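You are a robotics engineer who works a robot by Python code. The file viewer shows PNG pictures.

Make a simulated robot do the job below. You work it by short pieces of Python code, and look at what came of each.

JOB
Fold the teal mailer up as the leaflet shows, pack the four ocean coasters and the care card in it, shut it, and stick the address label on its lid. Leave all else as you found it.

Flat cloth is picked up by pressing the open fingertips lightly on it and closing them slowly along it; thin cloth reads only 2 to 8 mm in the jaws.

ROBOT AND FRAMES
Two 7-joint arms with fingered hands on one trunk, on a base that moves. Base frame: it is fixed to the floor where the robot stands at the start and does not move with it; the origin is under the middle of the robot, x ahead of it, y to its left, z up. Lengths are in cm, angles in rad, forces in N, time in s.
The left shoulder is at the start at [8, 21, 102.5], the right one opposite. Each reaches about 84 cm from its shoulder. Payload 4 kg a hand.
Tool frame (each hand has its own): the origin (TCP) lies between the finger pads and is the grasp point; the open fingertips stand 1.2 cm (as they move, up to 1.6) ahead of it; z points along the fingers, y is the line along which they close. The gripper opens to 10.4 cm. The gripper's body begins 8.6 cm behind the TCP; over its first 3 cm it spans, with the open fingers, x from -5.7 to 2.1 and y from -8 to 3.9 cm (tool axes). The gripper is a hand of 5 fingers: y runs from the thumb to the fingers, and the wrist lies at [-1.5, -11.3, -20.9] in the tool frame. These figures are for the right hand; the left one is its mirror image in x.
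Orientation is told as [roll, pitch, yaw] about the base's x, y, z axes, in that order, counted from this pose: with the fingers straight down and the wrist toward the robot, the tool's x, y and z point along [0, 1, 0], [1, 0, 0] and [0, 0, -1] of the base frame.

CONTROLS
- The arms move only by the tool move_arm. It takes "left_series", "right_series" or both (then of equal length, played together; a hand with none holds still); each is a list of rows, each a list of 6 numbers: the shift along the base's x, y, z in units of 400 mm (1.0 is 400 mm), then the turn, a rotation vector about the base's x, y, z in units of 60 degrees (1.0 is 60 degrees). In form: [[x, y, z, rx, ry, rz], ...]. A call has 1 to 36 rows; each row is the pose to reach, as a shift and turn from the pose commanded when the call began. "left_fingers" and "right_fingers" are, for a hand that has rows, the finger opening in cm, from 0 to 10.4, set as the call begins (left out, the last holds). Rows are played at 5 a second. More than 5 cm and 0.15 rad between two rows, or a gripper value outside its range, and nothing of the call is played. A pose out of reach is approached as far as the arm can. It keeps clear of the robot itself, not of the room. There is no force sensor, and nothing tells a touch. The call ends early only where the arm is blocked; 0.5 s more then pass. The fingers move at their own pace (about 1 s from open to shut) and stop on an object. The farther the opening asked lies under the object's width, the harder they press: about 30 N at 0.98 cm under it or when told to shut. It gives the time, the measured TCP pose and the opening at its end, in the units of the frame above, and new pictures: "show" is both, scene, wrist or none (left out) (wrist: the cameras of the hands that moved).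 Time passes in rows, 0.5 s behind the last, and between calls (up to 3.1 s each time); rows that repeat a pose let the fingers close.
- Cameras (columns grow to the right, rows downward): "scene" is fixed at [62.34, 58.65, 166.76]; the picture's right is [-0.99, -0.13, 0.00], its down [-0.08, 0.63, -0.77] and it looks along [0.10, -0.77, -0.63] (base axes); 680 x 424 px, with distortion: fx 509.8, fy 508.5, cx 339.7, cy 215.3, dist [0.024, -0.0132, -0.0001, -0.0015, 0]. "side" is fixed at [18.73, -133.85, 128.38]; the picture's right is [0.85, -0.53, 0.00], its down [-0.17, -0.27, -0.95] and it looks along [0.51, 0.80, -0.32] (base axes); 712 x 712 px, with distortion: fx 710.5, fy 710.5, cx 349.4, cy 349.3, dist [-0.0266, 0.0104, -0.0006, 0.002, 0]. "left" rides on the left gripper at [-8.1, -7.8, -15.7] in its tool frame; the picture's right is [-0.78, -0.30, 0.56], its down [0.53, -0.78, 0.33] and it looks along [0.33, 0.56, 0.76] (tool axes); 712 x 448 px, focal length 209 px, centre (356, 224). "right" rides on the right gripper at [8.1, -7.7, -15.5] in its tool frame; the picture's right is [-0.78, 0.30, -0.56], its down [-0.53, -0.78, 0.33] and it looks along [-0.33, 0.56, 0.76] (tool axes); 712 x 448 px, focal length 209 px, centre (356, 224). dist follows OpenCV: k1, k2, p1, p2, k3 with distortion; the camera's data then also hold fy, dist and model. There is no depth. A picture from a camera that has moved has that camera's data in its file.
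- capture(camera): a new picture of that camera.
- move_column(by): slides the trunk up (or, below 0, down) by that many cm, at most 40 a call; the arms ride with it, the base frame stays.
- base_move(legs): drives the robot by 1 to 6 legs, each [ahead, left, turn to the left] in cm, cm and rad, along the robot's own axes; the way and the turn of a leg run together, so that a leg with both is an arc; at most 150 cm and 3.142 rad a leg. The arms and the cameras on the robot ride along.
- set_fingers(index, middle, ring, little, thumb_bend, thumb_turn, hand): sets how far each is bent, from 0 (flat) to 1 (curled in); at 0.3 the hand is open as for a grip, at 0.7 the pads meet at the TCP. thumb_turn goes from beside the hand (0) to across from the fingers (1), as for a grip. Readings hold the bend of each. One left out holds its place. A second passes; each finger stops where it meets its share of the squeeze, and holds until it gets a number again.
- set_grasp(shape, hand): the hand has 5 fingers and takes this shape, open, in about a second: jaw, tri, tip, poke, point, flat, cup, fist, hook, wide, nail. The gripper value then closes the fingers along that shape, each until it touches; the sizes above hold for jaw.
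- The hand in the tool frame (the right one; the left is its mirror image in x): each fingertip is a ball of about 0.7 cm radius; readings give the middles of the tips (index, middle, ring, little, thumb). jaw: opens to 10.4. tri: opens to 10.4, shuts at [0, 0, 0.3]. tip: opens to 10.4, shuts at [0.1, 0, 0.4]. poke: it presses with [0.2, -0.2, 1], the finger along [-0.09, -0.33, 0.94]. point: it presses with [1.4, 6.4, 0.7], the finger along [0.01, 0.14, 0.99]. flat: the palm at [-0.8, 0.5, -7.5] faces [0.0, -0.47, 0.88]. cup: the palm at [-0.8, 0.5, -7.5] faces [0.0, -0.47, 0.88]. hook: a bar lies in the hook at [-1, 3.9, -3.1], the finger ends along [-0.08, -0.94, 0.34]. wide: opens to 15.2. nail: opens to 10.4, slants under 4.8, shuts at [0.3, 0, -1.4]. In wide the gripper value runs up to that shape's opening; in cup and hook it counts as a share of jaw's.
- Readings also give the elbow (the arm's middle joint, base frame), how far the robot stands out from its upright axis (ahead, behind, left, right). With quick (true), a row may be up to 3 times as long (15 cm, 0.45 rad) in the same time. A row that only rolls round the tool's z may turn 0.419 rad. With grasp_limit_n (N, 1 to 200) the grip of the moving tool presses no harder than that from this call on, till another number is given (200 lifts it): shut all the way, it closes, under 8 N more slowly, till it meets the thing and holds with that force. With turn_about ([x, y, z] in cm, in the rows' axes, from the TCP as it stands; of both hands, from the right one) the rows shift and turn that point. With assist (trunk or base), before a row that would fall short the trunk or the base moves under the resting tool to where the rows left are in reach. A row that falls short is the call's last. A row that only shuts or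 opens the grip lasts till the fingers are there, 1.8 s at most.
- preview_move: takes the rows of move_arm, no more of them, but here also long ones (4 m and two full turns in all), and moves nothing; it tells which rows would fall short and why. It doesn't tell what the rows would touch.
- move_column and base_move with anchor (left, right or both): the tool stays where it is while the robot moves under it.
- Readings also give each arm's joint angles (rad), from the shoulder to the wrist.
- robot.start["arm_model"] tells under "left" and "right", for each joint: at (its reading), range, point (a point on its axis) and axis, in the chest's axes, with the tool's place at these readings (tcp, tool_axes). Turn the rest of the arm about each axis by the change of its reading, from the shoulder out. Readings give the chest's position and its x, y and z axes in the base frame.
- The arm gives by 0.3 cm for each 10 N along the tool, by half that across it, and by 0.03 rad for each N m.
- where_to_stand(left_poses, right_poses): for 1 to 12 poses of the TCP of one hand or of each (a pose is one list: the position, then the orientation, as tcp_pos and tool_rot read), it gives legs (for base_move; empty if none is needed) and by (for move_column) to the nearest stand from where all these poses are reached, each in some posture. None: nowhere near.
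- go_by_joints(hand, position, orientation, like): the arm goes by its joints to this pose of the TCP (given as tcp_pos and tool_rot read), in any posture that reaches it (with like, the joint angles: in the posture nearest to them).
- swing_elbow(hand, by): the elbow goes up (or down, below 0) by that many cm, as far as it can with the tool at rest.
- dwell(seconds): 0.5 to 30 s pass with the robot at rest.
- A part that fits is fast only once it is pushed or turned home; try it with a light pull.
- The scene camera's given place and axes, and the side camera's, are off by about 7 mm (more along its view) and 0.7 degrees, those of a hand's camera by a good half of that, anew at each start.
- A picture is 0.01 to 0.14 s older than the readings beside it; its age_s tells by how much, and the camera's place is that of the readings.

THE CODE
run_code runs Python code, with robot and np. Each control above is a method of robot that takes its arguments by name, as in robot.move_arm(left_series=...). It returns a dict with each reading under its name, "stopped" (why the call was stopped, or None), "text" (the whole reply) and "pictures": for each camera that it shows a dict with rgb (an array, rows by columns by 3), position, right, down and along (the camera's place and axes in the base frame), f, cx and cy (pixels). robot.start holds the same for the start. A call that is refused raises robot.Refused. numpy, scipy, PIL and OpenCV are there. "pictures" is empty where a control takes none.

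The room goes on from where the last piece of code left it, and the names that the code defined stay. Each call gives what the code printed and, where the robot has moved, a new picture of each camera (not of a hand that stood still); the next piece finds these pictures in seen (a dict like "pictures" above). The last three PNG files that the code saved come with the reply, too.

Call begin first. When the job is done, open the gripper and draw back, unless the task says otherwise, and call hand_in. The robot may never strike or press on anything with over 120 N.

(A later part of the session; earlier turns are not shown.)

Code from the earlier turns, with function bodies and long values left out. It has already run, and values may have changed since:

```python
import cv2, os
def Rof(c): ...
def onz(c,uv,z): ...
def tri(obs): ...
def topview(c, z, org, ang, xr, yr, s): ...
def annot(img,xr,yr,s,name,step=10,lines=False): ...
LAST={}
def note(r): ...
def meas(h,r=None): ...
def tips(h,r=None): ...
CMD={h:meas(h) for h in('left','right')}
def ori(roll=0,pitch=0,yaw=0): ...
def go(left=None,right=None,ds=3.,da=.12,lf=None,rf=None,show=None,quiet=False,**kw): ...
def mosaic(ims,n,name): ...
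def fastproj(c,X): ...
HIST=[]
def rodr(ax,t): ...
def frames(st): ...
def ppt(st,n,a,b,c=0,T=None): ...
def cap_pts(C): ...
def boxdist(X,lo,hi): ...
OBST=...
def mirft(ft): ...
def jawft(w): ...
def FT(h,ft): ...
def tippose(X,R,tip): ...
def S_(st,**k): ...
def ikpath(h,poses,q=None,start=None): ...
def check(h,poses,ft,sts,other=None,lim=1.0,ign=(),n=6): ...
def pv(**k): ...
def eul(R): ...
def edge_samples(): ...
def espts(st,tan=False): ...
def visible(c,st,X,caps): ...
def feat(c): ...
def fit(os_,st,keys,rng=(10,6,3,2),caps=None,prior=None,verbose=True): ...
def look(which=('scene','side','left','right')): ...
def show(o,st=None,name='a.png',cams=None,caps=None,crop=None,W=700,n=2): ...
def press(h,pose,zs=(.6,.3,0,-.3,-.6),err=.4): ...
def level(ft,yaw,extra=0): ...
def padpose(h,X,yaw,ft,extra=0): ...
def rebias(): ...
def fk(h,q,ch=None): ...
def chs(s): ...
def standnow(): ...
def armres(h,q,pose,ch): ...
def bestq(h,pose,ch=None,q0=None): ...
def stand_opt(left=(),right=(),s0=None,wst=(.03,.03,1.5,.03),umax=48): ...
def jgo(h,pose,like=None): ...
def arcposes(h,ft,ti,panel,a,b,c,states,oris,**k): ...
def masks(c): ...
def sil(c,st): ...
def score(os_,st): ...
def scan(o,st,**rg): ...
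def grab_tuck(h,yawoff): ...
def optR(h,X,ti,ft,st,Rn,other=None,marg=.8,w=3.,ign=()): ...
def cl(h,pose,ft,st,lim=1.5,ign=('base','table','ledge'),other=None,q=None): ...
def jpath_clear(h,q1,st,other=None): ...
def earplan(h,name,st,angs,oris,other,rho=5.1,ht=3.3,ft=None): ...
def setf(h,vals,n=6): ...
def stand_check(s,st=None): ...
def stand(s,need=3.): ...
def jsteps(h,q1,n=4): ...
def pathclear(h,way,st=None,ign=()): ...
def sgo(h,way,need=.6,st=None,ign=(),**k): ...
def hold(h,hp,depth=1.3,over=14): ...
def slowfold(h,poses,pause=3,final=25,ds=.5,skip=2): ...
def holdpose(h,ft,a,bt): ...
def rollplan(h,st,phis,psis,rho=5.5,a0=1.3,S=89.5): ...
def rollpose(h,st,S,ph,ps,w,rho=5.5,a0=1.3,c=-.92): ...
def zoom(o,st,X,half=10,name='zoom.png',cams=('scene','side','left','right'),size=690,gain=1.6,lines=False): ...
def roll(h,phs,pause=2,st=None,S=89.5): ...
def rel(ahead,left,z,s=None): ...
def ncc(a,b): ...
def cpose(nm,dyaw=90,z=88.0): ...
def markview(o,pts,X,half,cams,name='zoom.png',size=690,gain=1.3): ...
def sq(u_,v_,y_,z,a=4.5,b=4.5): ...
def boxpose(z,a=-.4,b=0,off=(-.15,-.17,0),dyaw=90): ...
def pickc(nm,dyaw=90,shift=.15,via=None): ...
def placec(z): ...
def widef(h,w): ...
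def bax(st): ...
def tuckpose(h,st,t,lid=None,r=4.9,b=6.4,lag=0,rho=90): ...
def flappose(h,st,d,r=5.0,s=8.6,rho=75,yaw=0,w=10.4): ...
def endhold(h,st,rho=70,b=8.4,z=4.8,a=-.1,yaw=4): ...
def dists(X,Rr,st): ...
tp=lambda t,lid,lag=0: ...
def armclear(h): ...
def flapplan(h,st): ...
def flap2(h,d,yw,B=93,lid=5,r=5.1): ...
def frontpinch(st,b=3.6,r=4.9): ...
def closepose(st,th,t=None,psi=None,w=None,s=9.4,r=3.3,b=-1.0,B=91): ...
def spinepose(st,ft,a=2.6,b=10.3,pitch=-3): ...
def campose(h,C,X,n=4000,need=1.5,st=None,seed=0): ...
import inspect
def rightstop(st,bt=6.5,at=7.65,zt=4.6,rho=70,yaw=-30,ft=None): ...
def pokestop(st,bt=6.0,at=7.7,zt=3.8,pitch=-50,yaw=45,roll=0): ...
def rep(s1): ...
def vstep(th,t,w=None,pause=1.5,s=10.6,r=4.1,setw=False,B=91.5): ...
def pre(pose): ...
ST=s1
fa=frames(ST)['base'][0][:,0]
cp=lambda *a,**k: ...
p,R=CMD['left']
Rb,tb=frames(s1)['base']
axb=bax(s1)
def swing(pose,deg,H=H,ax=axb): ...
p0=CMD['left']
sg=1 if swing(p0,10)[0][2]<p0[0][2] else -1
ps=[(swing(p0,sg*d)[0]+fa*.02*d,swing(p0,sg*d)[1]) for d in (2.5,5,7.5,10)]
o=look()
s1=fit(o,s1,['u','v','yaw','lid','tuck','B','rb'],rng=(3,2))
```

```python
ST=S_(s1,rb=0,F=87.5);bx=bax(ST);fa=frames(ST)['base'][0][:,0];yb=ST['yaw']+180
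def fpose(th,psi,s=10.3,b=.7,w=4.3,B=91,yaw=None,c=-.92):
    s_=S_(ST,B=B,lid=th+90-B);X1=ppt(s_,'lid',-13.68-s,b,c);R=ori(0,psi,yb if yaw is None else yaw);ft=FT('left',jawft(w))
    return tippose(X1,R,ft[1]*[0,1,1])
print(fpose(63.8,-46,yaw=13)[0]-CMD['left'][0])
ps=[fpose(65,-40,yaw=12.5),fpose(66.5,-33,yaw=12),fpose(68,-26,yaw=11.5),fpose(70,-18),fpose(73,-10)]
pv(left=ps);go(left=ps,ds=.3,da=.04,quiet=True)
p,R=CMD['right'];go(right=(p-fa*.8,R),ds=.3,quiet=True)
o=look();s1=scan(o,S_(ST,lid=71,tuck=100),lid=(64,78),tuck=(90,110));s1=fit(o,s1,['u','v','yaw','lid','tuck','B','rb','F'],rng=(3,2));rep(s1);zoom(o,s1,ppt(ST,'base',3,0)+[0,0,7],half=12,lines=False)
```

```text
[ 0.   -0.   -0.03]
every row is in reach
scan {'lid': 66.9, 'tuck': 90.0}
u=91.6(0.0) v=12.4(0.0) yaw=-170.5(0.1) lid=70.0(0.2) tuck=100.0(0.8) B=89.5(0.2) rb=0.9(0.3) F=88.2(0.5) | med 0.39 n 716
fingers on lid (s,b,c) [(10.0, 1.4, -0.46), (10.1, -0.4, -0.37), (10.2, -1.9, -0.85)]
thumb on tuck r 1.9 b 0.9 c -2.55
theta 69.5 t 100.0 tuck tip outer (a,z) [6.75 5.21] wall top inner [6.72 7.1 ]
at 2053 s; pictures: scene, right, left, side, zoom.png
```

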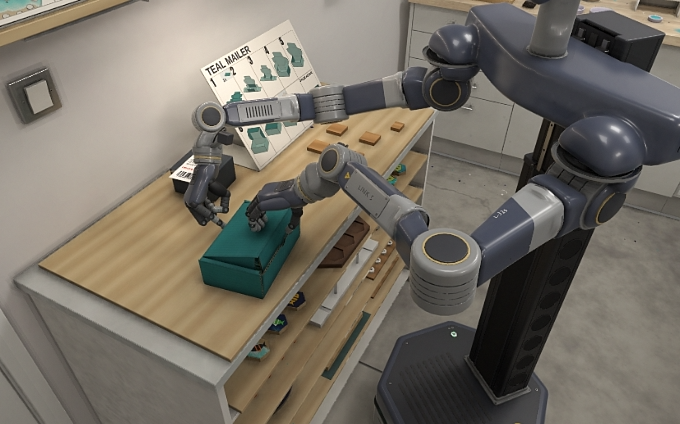

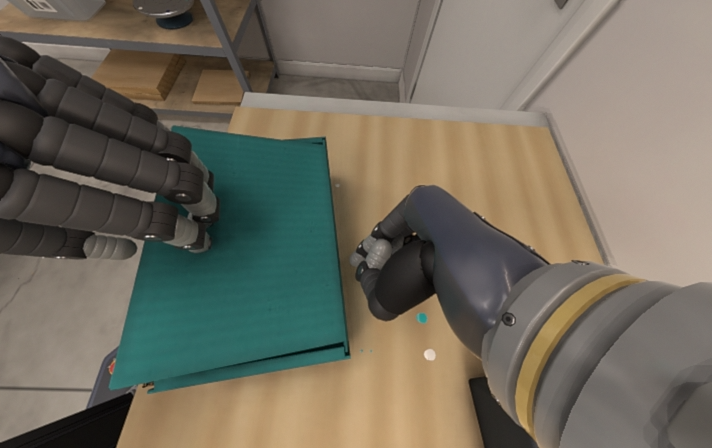

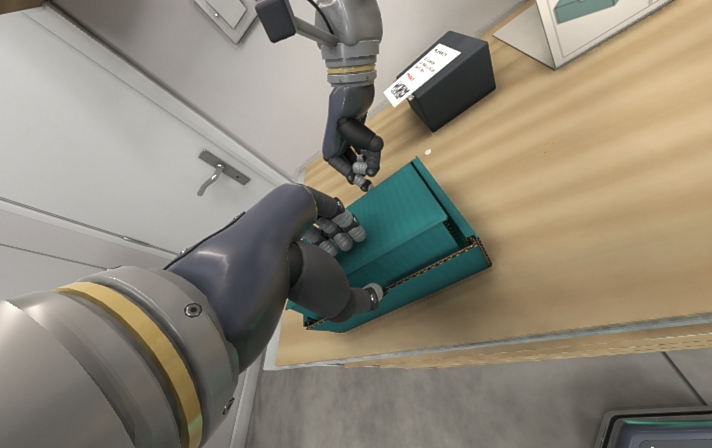

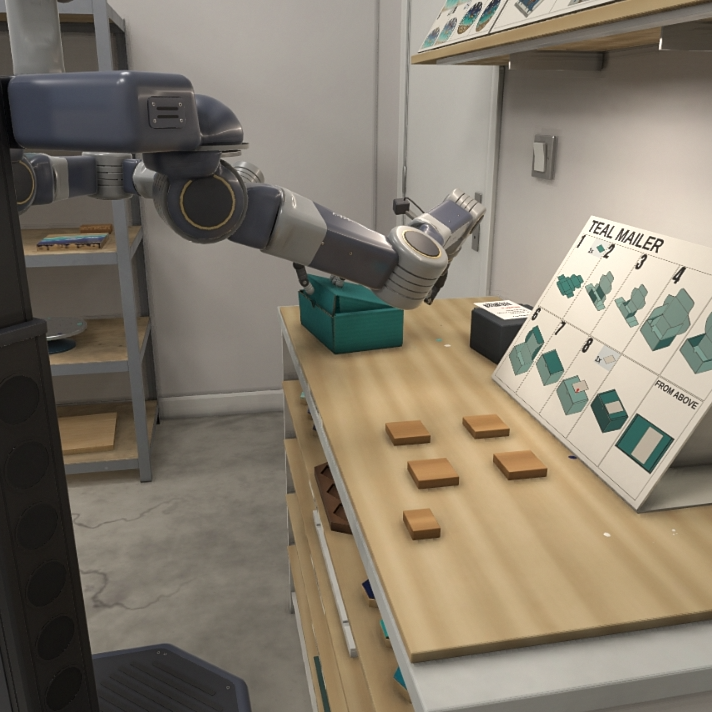

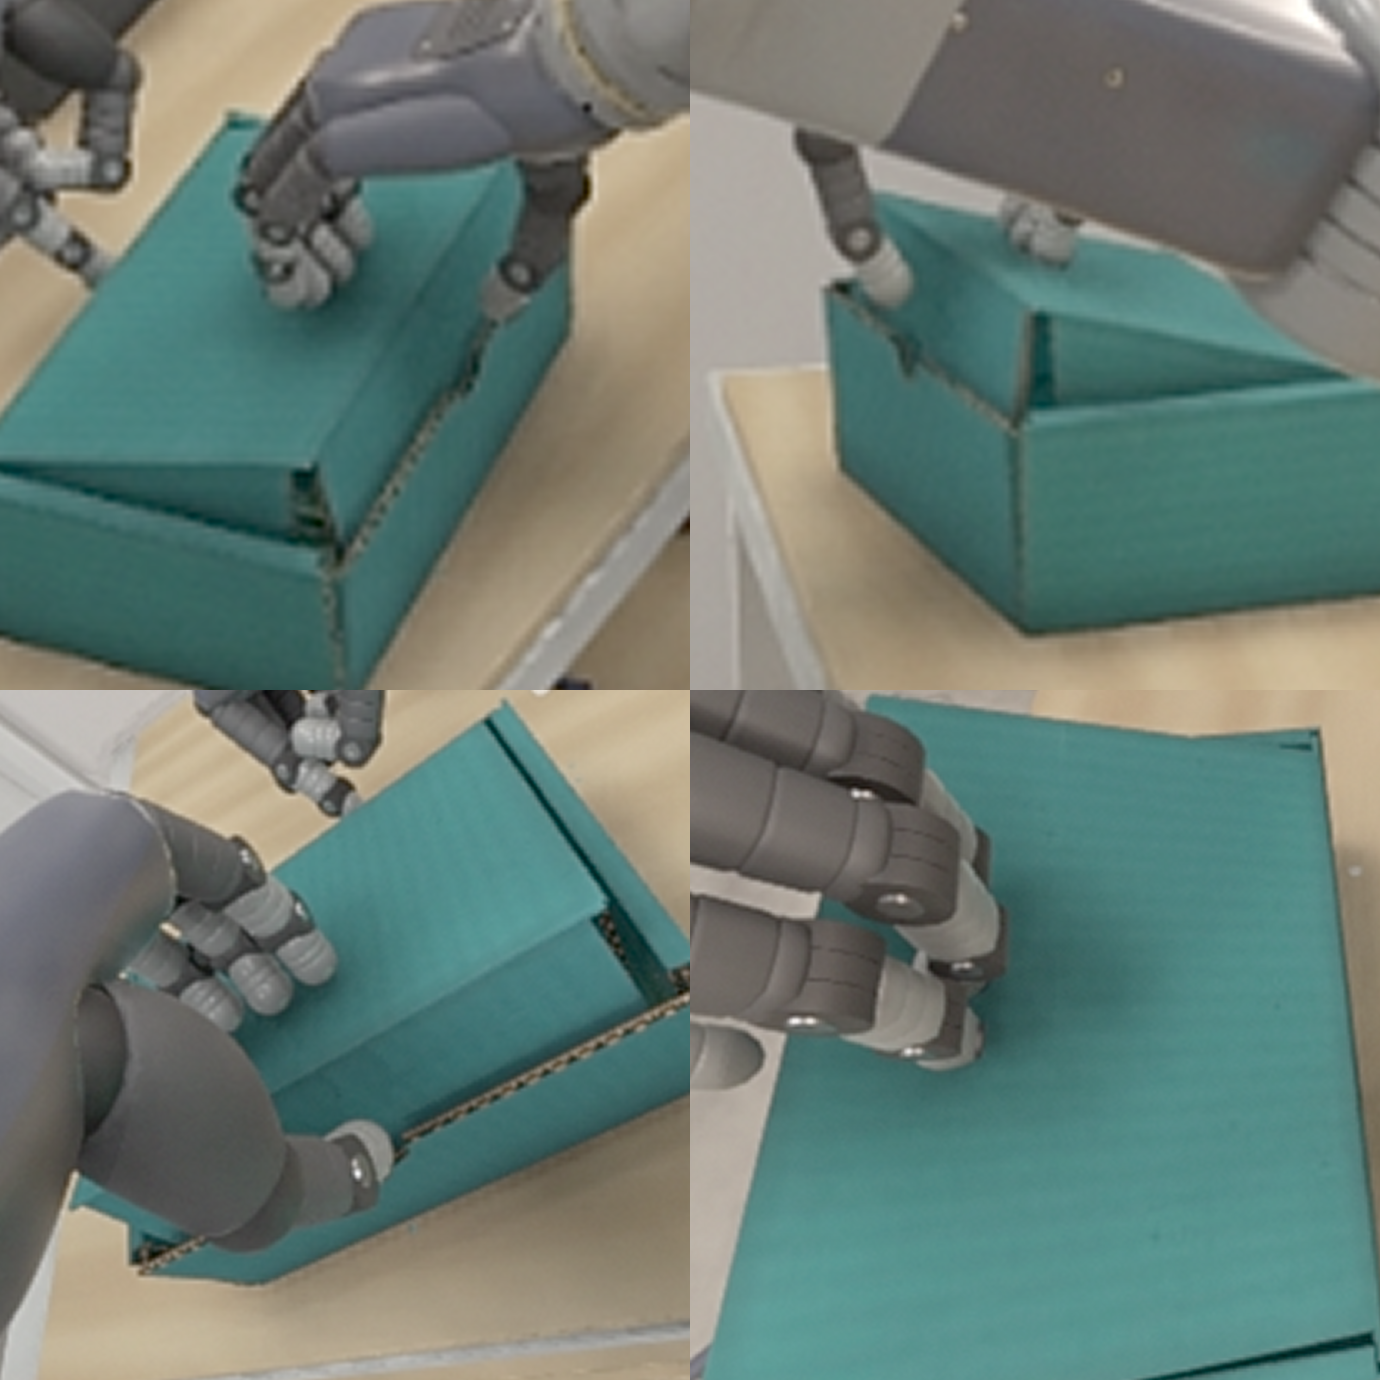

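```python
ST=S_(s1,rb=0,B=90.5,lid=70);bx=bax(ST);fa=frames(ST)['base'][0][:,0];yb=ST['yaw']+180
p,R=CMD['right']
way=[(p-fa*1+[0,0,5],R),(p+bx*8+fa*2+[0,0,11],R),(p+bx*17+fa*8+[0,0,13],R)]
print(pathclear('right',way,ST));sgo('right',way,need=.3,st=ST,quiet=False)
try: r=note(robot.swing_elbow(hand='right',by=8))
except Exception as e: print(e)
print(armclear('right'))
ps=[fpose(th,psi,s=10.1,B=90.5) for th,psi in [(76,-8),(79,-6),(82,-5),(85,-4)]]
print(ps[0][0]-CMD['left'][0]);pv(left=ps);slowfold('left',ps,pause=2,final=2,ds=.3,skip=0)
o=look();s1=scan(o,S_(ST,lid=83,tuck=94),lid=(74,90));s1=fit(o,s1,['u','v','yaw','lid','B','rb','F'],rng=(3,2));rep(s1);zoom(o,s1,ppt(ST,'base',2,0)+[0,0,6],half=13,lines=False);print(LAST['left_fingertips'])
```

```text
(1.2, 't0', 'B', '1/15')
right tcp [ 95.6   -7.13 104.41] err [ 0.07 -0.02  0.04] rot err 0.1 w 0.01 q [1.206, 1.285, -0.986, 1.492, 1.714, -1.726, 0.065]
[(5.42, 'wrist', 'leaf')]
[-0.24  0.04 -0.45]
every row is in reach
scan {'lid': 86.0}
u=91.7(0.0) v=12.3(0.0) yaw=-170.3(0.1) lid=84.9(0.3) B=90.5(0.2) rb=1.7(0.2) F=89.9(0.3) | med 0.35 n 869
fingers on lid (s,b,c) [(9.7, 1.4, -1.1), (9.7, -0.3, -1.13), (9.7, -1.9, -1.54)]
thumb on tuck r -0.7 b 0.8 c -2.51
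theta 85.4 t 94.0 tuck tip outer (a,z) [6.54 1.56] wall top inner [6.51 7.1 ]
[[-0.66, 2.87, 0.4], [1.08, 2.93, 0.38], [2.66, 2.93, -0.04], [4.26, 3.06, -1.11], [-0.02, -2.92, 0.28]]
at 2067 s; pictures: scene, right, left, side, zoom.png
```

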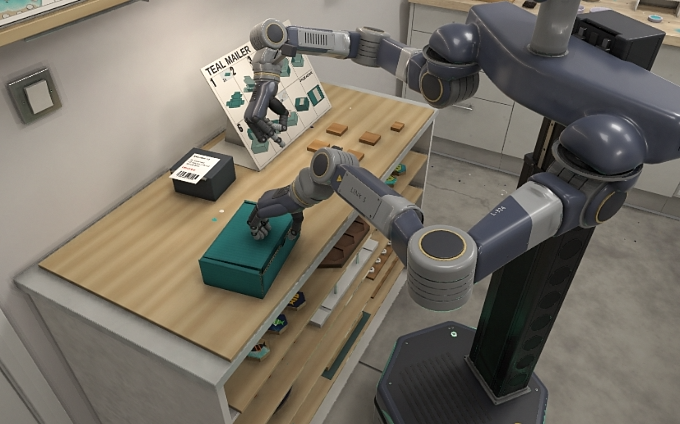

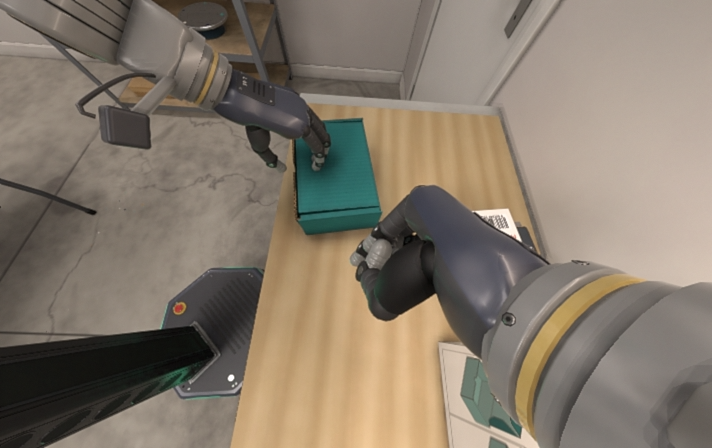

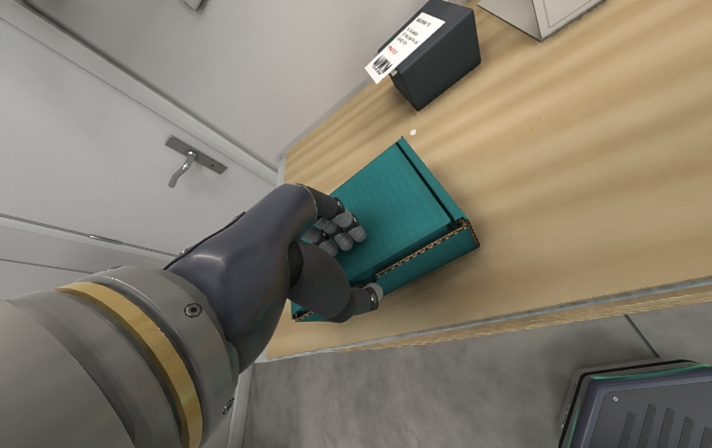

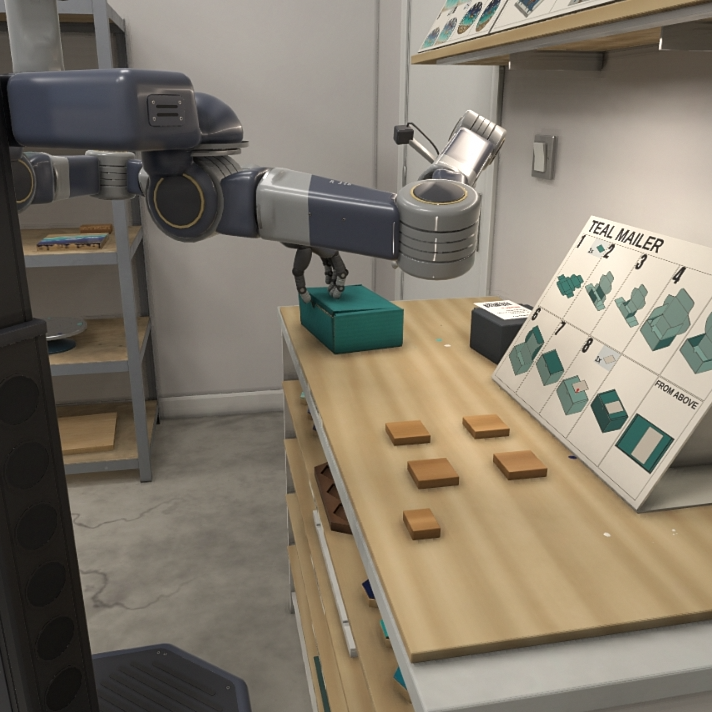

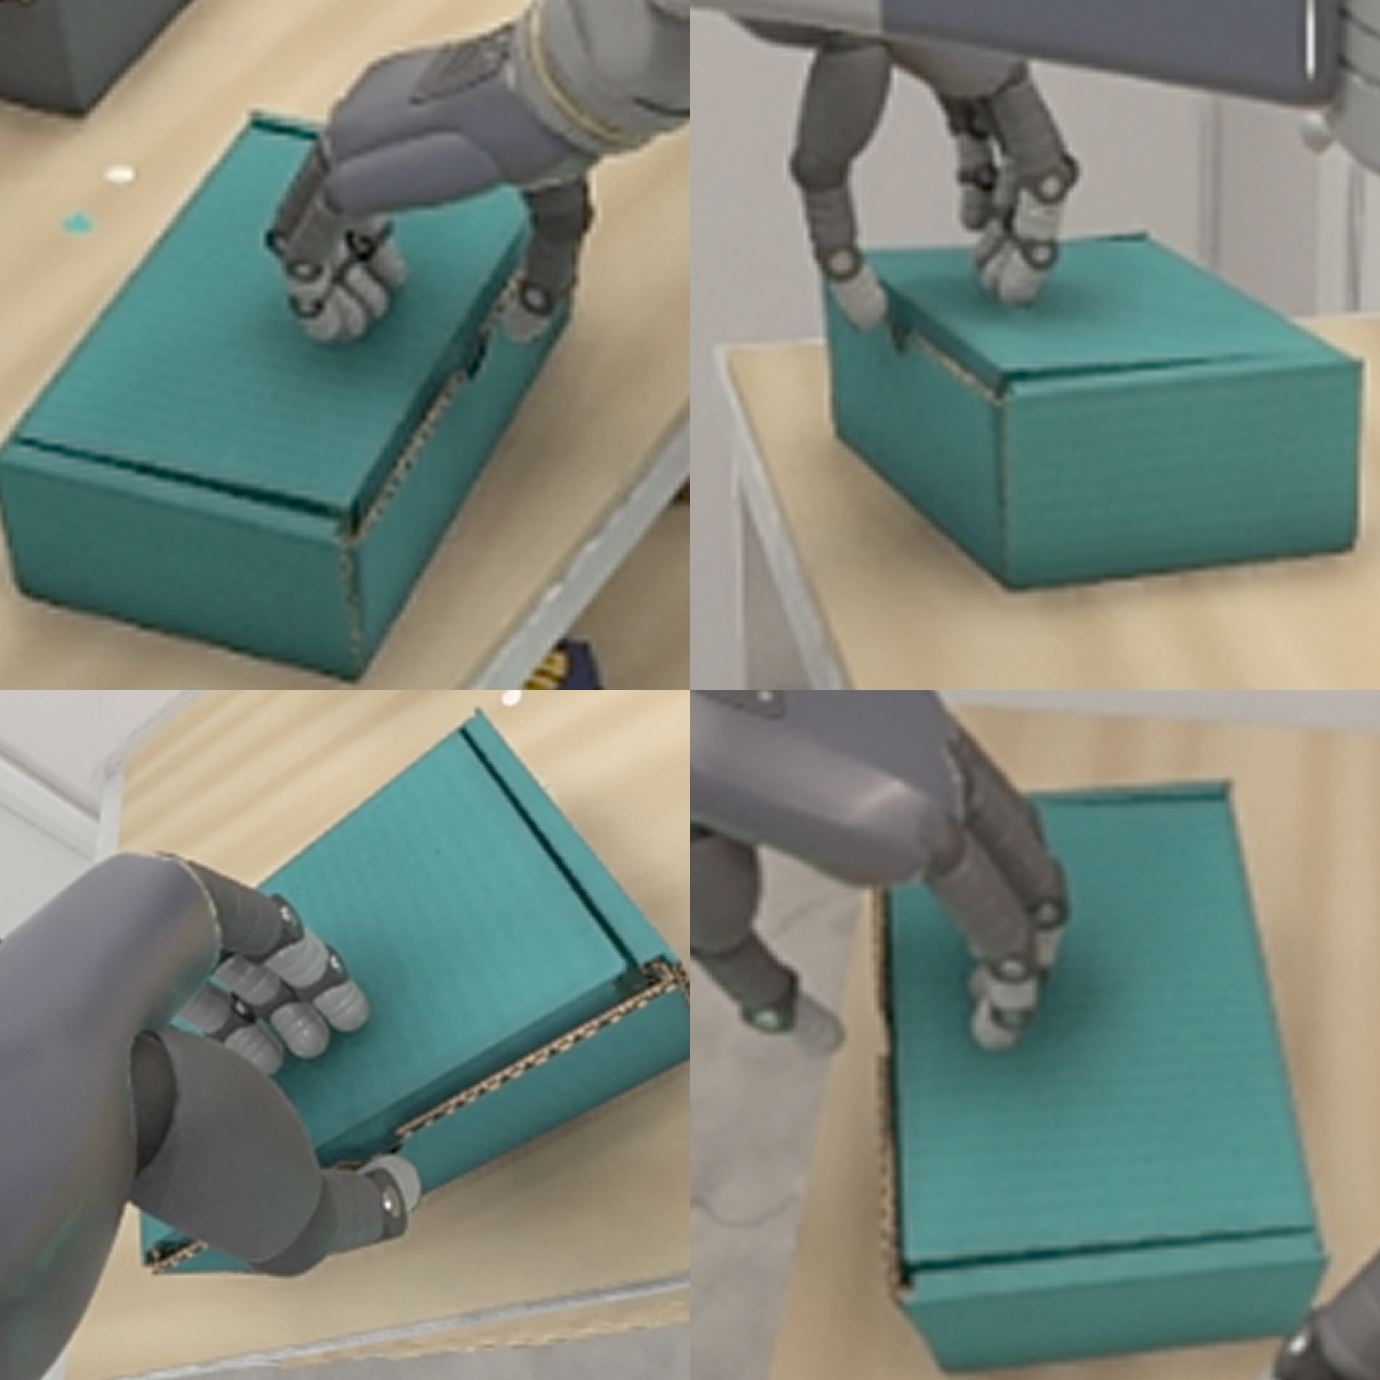

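```python
for th in (87,89,90.5,91.5):
    P_=fpose(th,-4,s=10.1,B=90.5);go(left=P_,ds=.2,quiet=True);note(robot.dwell(seconds=1))
    print(th,'tip z',tips('left')[:2,2].round(2),'err',(meas('left')[0]-P_[0]).round(2),np.array(LAST['left_fingertips'])[:2,1:].round(2).tolist())
o=look();s1=fit(o,S_(s1,lid=90,tuck=89,rb=0),['u','v','yaw','lid','B','F'],rng=(3,2));rep(s1);zoom(o,s1,ppt(ST,'base',2,0)+[0,0,6],half=13,lines=False)
```

```text
87 tip z [94.59 94.61] err [ 0.02 -0.03 -0.04] [[2.96, 0.42], [2.87, 0.39]]
89 tip z [94.27 94.29] err [ 0.08 -0.09 -0.01] [[2.73, 0.4], [2.87, 0.39]]
90.5 tip z [94.06 94.08] err [ 0.13 -0.1   0.03] [[2.73, 0.4], [2.87, 0.39]]
91.5 tip z [94.02 94.09] err [ 0.17 -0.08  0.18] [[2.85, 0.44], [2.78, 0.36]]
u=91.6(0.0) v=12.3(0.0) yaw=-170.6(0.1) lid=90.3(0.4) B=91.0(0.2) F=88.4(0.3) | med 0.47 n 798
fingers on lid (s,b,c) [(9.9, 1.2, -1.06), (10.0, -0.5, -1.12), (9.8, -2.0, -1.53)]
thumb on tuck r -0.8 b 0.7 c -2.72
theta 91.2 t 89.0 tuck tip outer (a,z) [6.54 0.25] wall top inner [6.7 7.1]
at 2074 s; pictures: scene, left, side, zoom.png
```

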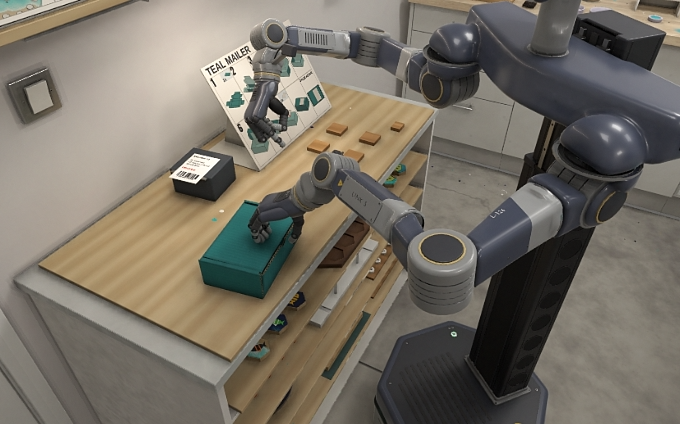

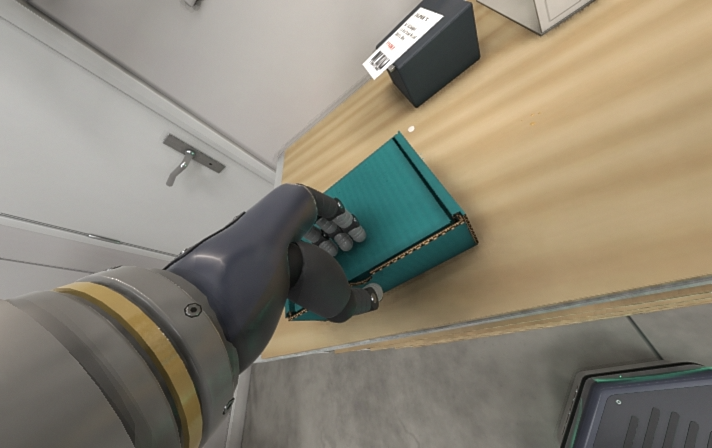

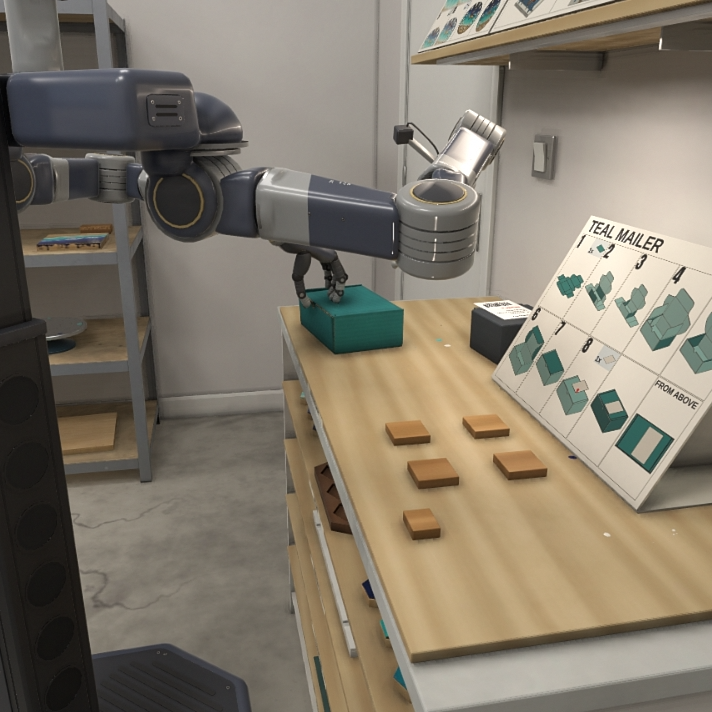

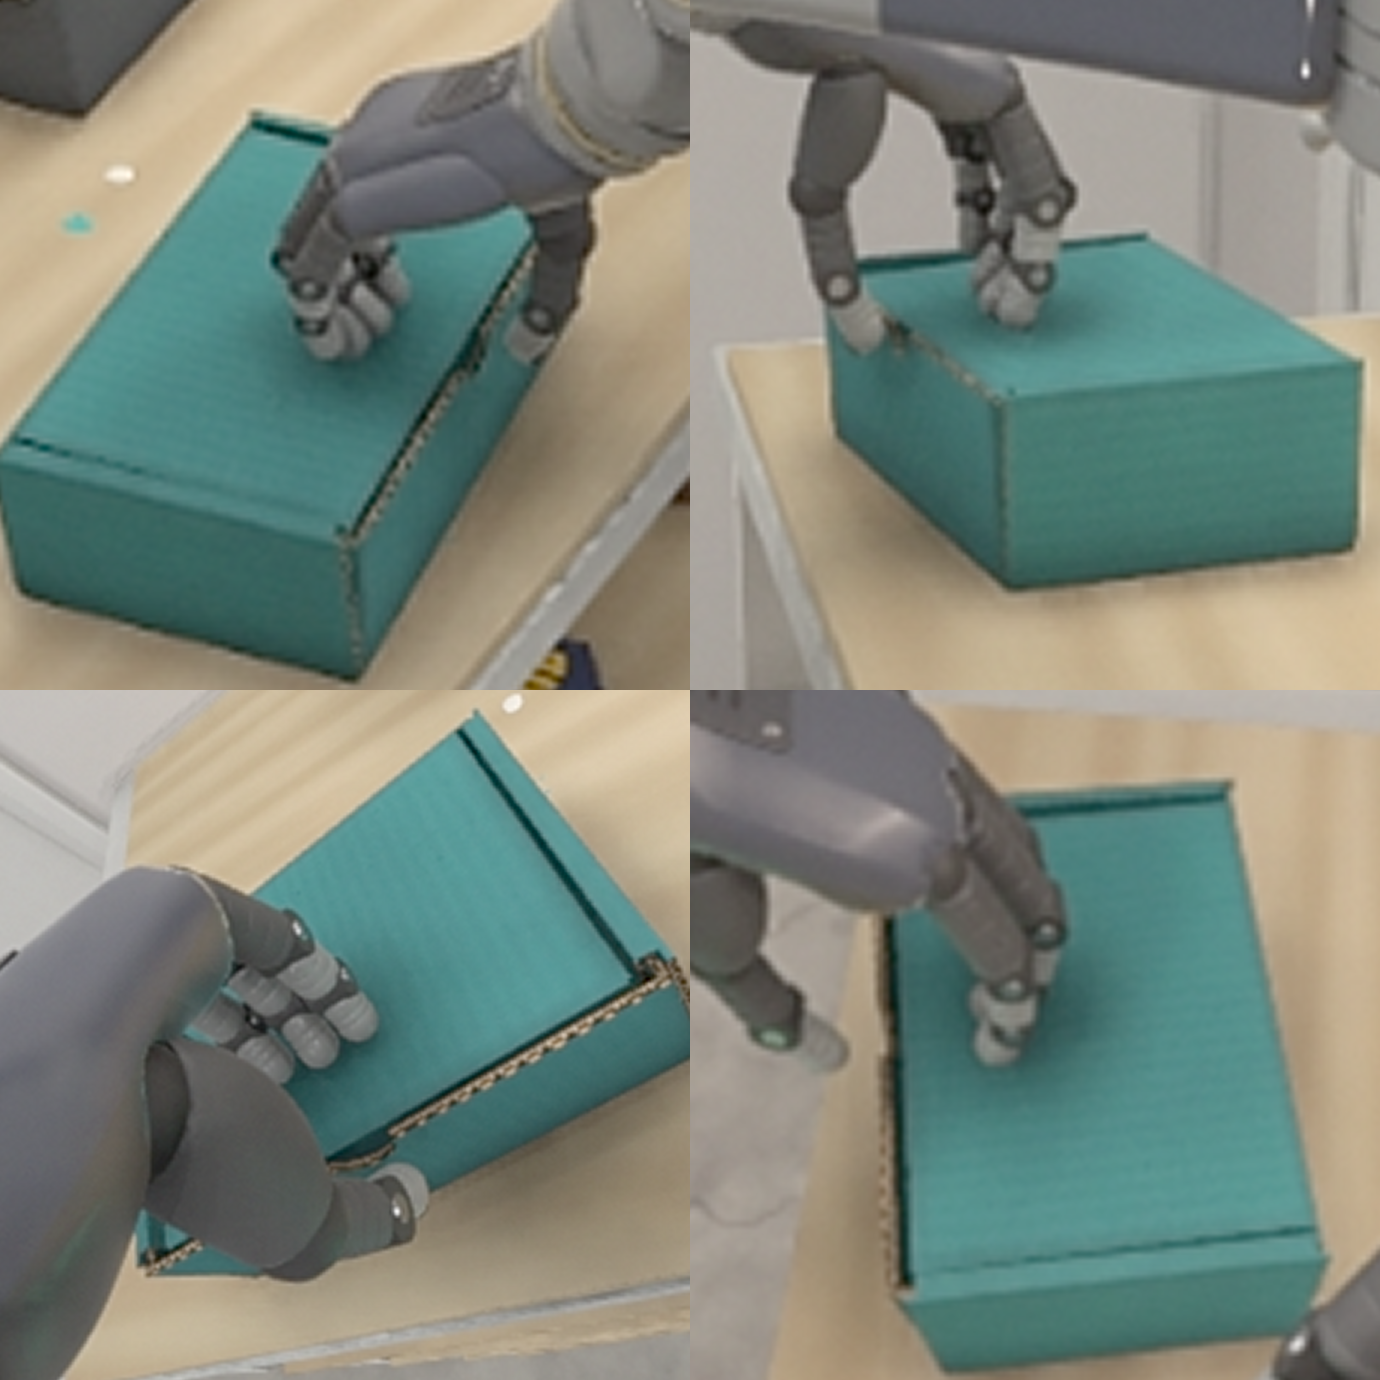

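```python
note(robot.dwell(seconds=30));note(robot.dwell(seconds=12))
p,R=CMD['left'];go(left=[(p+[0,0,.6],R),(p+[0,0,2],R),(p+[0,0,6],R)],ds=.3,quiet=True)
note(robot.dwell(seconds=5))
o=look();s1=scan(o,s1,lid=(76,93));s1=fit(o,s1,['u','v','yaw','lid','B','F'],rng=(3,2));rep(s1);zoom(o,s1,ppt(ST,'base',2,0)+[0,0,6],half=13,lines=False)
```

```text
scan {'lid': 87.3}
u=91.6(0.0) v=12.4(0.0) yaw=-170.5(0.1) lid=88.9(0.3) B=91.7(0.2) F=87.9(0.3) | med 0.32 n 964
fingers on lid (s,b,c) [(9.6, 1.3, -6.63), (9.8, -0.5, -6.7), (9.6, -2.1, -7.1)]
thumb on tuck r -6.4 b 0.6 c -2.60
theta 90.6 t 89.0 tuck tip outer (a,z) [6.7  0.39] wall top inner [6.76 7.1 ]
at 2126 s; pictures: scene, left, side, zoom.png
```

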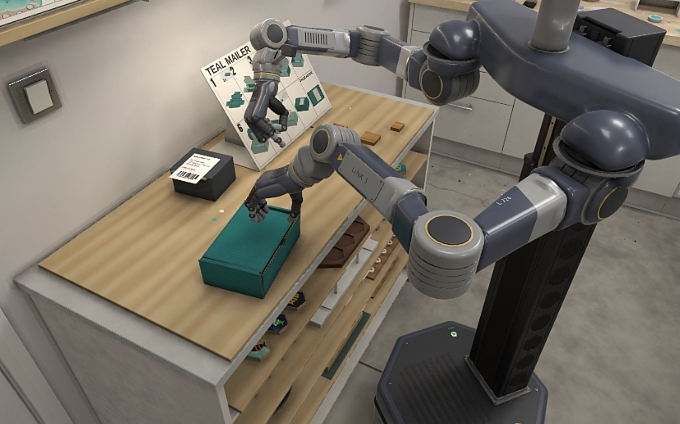

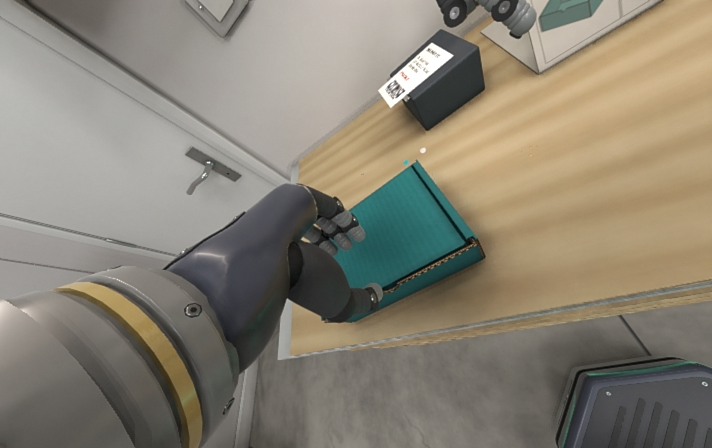

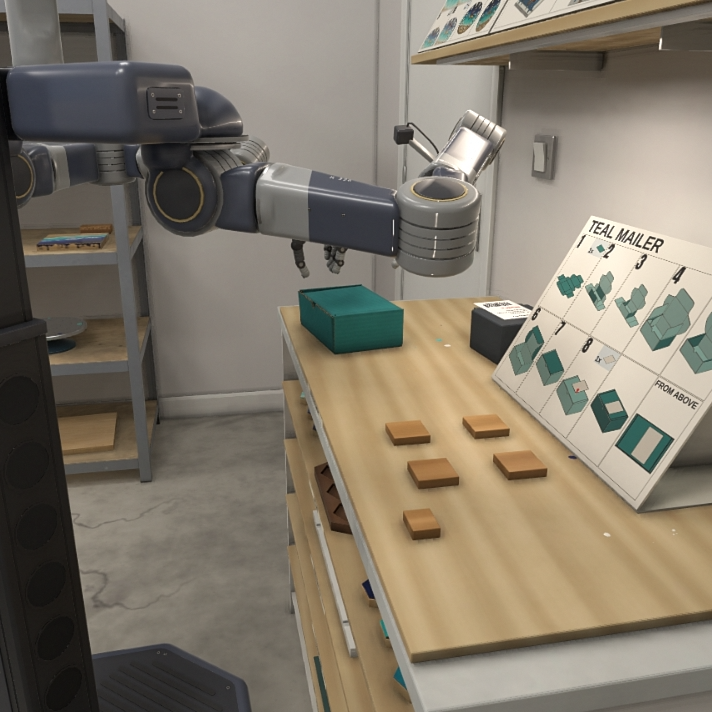

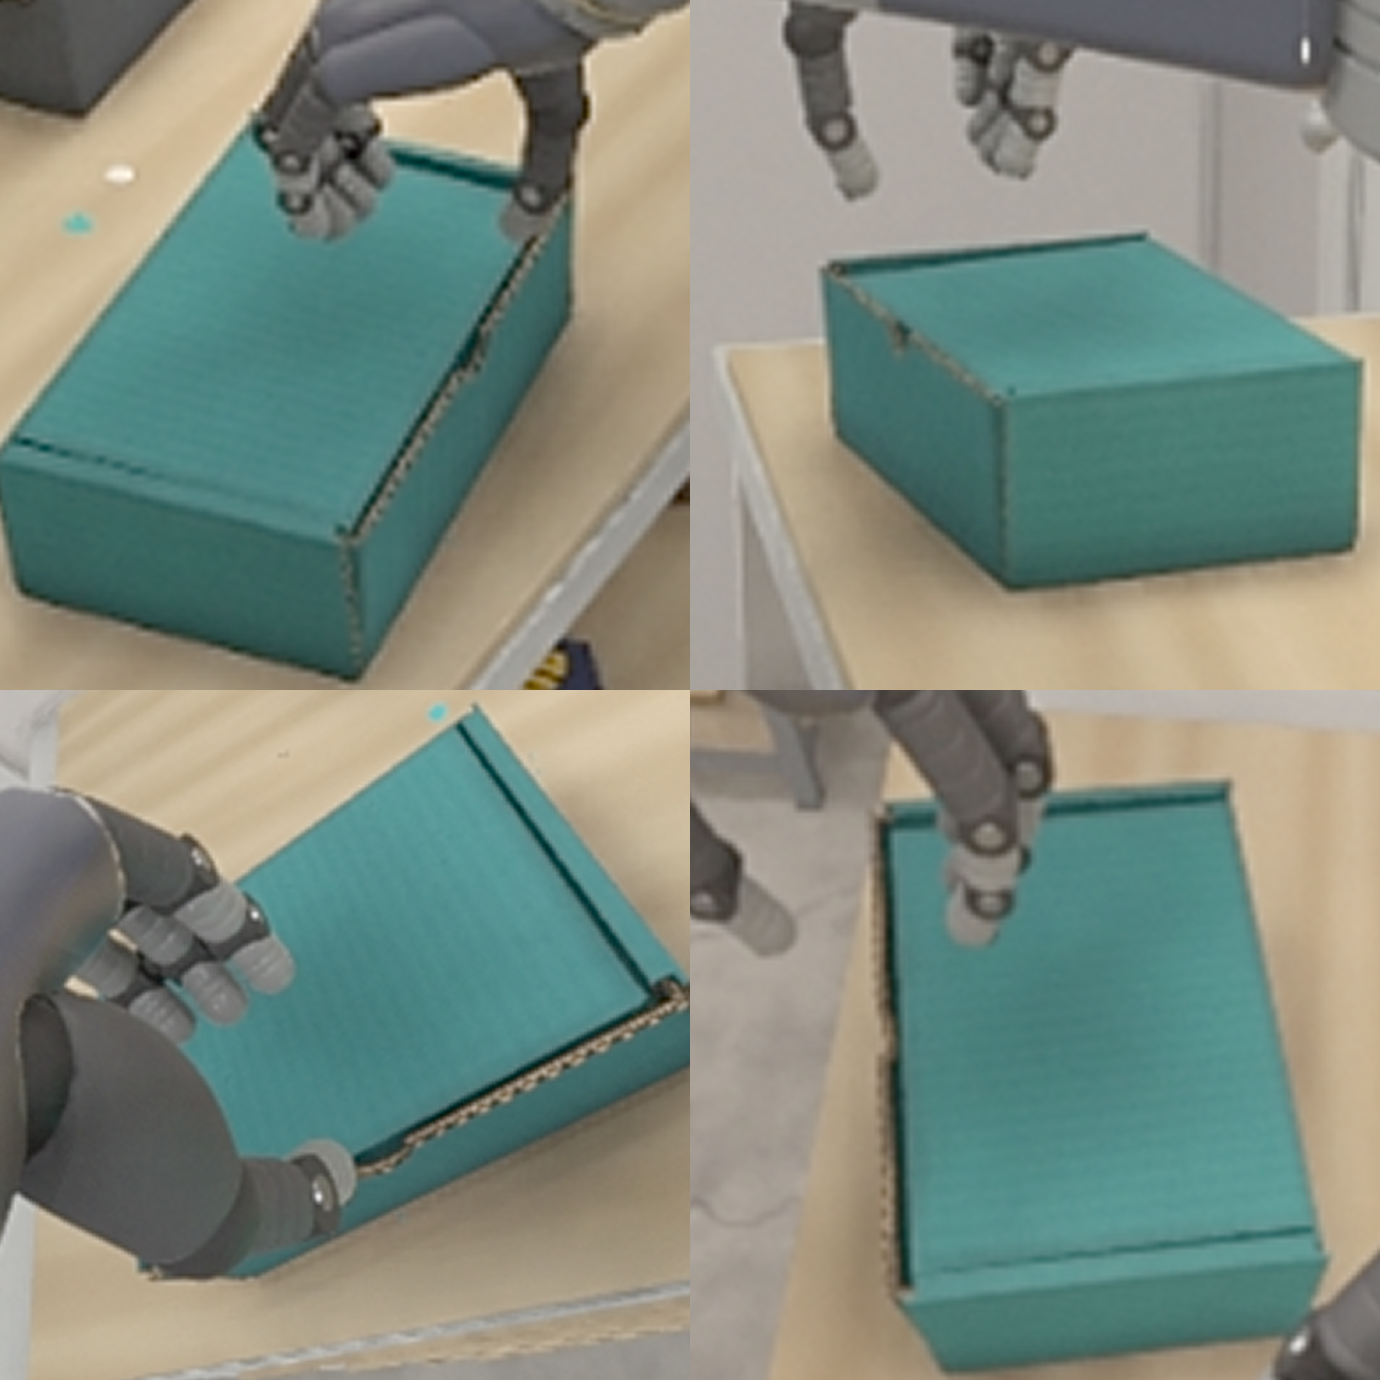

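```python
ST=S_(s1,tuck=89,rb=0);bx=bax(ST);fa=frames(ST)['base'][0][:,0];yb=ST['yaw']+180
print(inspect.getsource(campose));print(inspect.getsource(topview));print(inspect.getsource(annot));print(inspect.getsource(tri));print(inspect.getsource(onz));print(OBST)
import os;print(sorted(os.listdir('.')))
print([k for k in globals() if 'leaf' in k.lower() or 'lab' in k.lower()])
```

```text
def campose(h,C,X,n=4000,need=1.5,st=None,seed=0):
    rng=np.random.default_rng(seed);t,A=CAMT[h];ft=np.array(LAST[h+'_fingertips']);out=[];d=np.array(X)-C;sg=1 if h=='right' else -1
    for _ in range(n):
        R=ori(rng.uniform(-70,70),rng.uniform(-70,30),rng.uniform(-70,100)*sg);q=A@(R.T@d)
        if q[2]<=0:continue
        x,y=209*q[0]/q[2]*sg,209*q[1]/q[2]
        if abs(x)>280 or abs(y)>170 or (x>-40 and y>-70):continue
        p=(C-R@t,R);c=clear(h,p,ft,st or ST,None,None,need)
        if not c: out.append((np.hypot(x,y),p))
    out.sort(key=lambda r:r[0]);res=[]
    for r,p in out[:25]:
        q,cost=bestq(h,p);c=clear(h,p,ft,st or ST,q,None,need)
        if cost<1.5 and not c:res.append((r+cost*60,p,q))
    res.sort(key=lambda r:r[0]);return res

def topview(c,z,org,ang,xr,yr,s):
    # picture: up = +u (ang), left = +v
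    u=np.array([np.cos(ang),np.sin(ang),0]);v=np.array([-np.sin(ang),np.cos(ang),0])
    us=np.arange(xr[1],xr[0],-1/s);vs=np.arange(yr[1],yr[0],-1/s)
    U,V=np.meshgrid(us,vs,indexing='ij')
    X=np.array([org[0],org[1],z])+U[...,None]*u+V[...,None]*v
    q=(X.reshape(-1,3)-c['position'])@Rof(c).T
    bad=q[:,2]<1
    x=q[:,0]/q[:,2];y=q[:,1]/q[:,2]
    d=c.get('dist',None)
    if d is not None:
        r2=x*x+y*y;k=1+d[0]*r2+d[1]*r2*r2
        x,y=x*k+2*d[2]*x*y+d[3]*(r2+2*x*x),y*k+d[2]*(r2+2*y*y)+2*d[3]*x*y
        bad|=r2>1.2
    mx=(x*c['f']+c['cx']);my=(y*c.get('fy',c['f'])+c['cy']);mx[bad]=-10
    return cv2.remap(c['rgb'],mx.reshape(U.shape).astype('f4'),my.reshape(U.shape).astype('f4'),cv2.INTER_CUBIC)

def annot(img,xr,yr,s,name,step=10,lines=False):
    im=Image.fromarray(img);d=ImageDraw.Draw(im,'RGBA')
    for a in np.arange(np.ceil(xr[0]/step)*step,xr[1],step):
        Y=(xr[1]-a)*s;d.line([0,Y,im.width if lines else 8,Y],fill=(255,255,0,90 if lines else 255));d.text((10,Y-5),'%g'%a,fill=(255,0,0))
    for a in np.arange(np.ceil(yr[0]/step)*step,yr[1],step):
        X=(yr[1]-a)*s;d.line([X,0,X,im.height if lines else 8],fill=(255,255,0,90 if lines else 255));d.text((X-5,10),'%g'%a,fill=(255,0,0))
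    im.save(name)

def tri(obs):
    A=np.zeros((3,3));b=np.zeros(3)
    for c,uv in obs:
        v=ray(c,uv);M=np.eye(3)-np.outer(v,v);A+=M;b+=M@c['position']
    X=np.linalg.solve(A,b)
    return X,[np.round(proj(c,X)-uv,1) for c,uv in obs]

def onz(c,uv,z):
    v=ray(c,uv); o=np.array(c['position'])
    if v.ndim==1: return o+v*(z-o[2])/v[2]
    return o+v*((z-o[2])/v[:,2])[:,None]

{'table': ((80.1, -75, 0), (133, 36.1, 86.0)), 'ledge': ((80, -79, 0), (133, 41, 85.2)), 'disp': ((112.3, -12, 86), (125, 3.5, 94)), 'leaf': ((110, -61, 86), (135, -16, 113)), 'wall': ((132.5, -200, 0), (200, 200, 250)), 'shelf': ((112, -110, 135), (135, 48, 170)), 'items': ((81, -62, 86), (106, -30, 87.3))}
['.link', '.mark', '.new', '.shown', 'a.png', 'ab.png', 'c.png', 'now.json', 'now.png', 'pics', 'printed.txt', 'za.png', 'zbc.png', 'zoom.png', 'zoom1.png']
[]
at 2126 s; pictures: none, as the robot has not moved
```

```python
p,R=CMD['left'];sgo('left',[(p+[0,0,6],R),(p+[-10,16,12],R)],st=ST)
res=campose('right',np.array([96,-42,111.]),np.array([115,-45,92.]),need=4)
for r_ in res[:4]: print(round(r_[0]),r_[1][0].round(1),eul(r_[1][1]),r_[2].round(2))
print(LAST['right_joint angles'])
```

```text
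101 [104.1 -48.9  95.1] [ 29. -10. -42.] [ 1.45  0.34  0.17  1.93  0.39 -1.41  0.18]
112 [101.1 -44.9  92.8] [ 31.   6. -39.] [ 1.52  0.37  0.09  1.91  0.45 -1.7   0.3 ]
113 [100.9 -42.6  92.5] [ 38.  13. -47.] [ 1.52  0.29  0.07  1.97  0.46 -1.67  0.56]
115 [102.8 -46.8  93.8] [ 37.  -1. -55.] [ 1.41  0.24  0.16  2.    0.31 -1.43  0.53]
[1.314, 1.494, -1.293, 1.492, 1.972, -1.475, -0.016]
at 2128 s; pictures: scene, left, side
```

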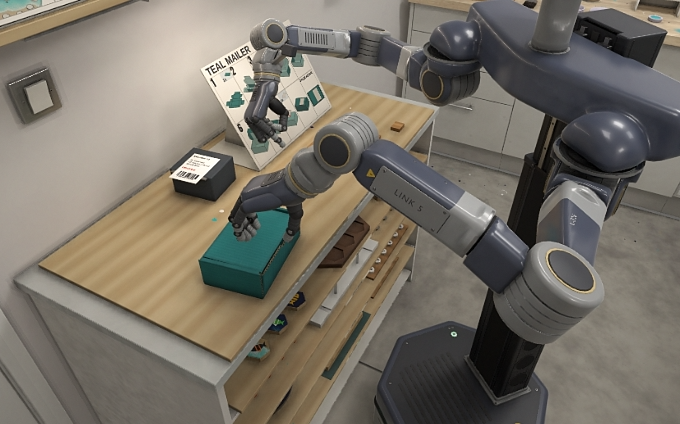

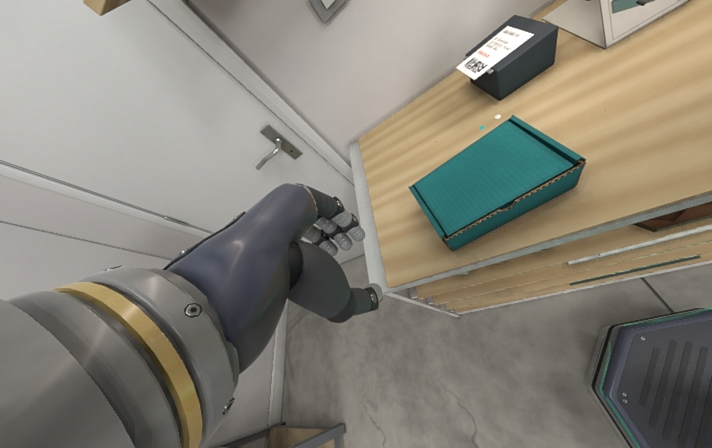

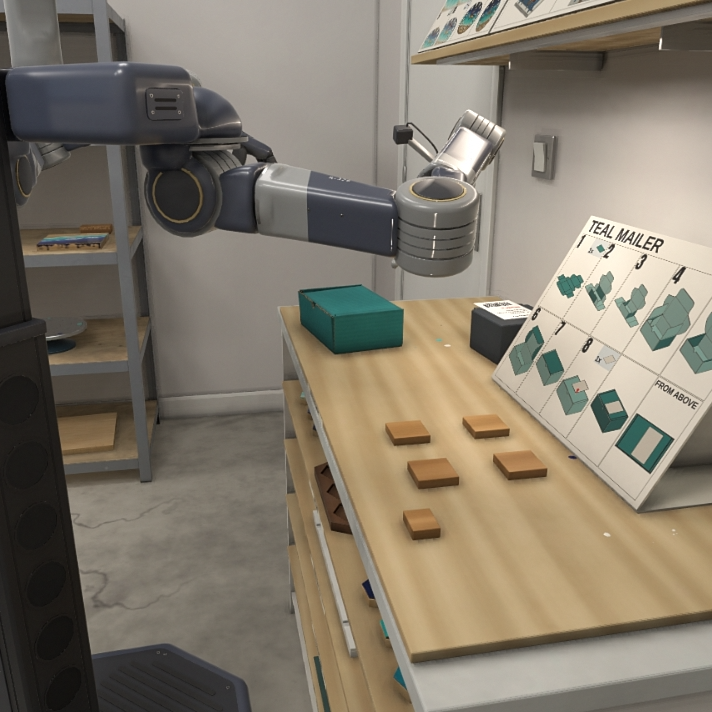

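```python
o=look(('scene','side'))
TL,e1=tri([(o['scene'],np.array([200,66.])),(o['side'],np.array([591.5,216.]))])
BL,e2=tri([(o['scene'],np.array([259,171.])),(o['side'],np.array([493,380.]))])
BR,e3=tri([(o['scene'],np.array([331,106.])),(o['side'],np.array([636,510.]))])
print(TL,BL,BR,e1,e2,e3)
ex=(BR-BL)/np.linalg.norm(BR-BL);ey=TL-BL;ey-=ex*(ey@ex);Hh=np.linalg.norm(ey);ey/=Hh;Ww=np.linalg.norm(BR-BL);print(Ww,Hh)
def rect(c,x0,x1,y0,y1,s=30):
    xs=np.arange(x0,x1,1/s);ys=np.arange(y1,y0,-1/s);Xg,Yg=np.meshgrid(xs,ys)
    P_=BL+Xg[...,None]*ex+Yg[...,None]*ey;uv=fastproj(c,P_.reshape(-1,3)).reshape(Xg.shape+(2,)).astype('f4')
    return cv2.remap(np.asarray(c['rgb']),uv[...,0],uv[...,1],cv2.INTER_CUBIC)
cand=[]
for i,oo in enumerate(HIST):
    for k,c in oo.items():
        if k in('left','right'):
            P_=np.array([BL+ex*x+ey*y for x in (Ww*.6,Ww) for y in (0,Hh*.4)]);q=(P_-c['position'])@Rof(c).T
            if q[:,2].min()<2: continue
            uv=fastproj(c,P_)
            if (uv[:,0]>0).all() and (uv[:,0]<712).all() and (uv[:,1]>0).all() and (uv[:,1]<448).all():
                A=cv2.contourArea(uv[[0,1,3,2]].astype('f4'));cand.append((A,i,k))
cand.sort(reverse=True);print(cand[:8])
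ims=[rect(o['side'],Ww*.38,Ww+.5,-.5,Hh*.47,24)]+[rect(HIST[i][k],Ww*.38,Ww+.5,-.5,Hh*.47,24) for A,i,k in cand[:5]]
mosaic(ims,2,'a.png')
```

```text
[124.48 -16.56 112.82] [109.9  -16.39  86.11] [109.53 -57.95  86.67] [array([0.6, 1.4]), array([ 1.2, -2. ])] [array([0.1, 0.2]), array([ 0.3, -0.2])] [array([0.3, 0.4]), array([ 1.1, -0.9])]
41.56056233865341 30.421656766578014
[(13273.275582514703, 104, 'right'), (13183.33627901855, 106, 'right'), (11680.105907905847, 105, 'right'), (8524.135112654883, 101, 'right'), (7759.379970957525, 94, 'right'), (4672.915592934005, 44, 'right'), (3711.340583318379, 20, 'right'), (3617.591293833684, 59, 'right')]
at 2128 s; pictures: a.png
```

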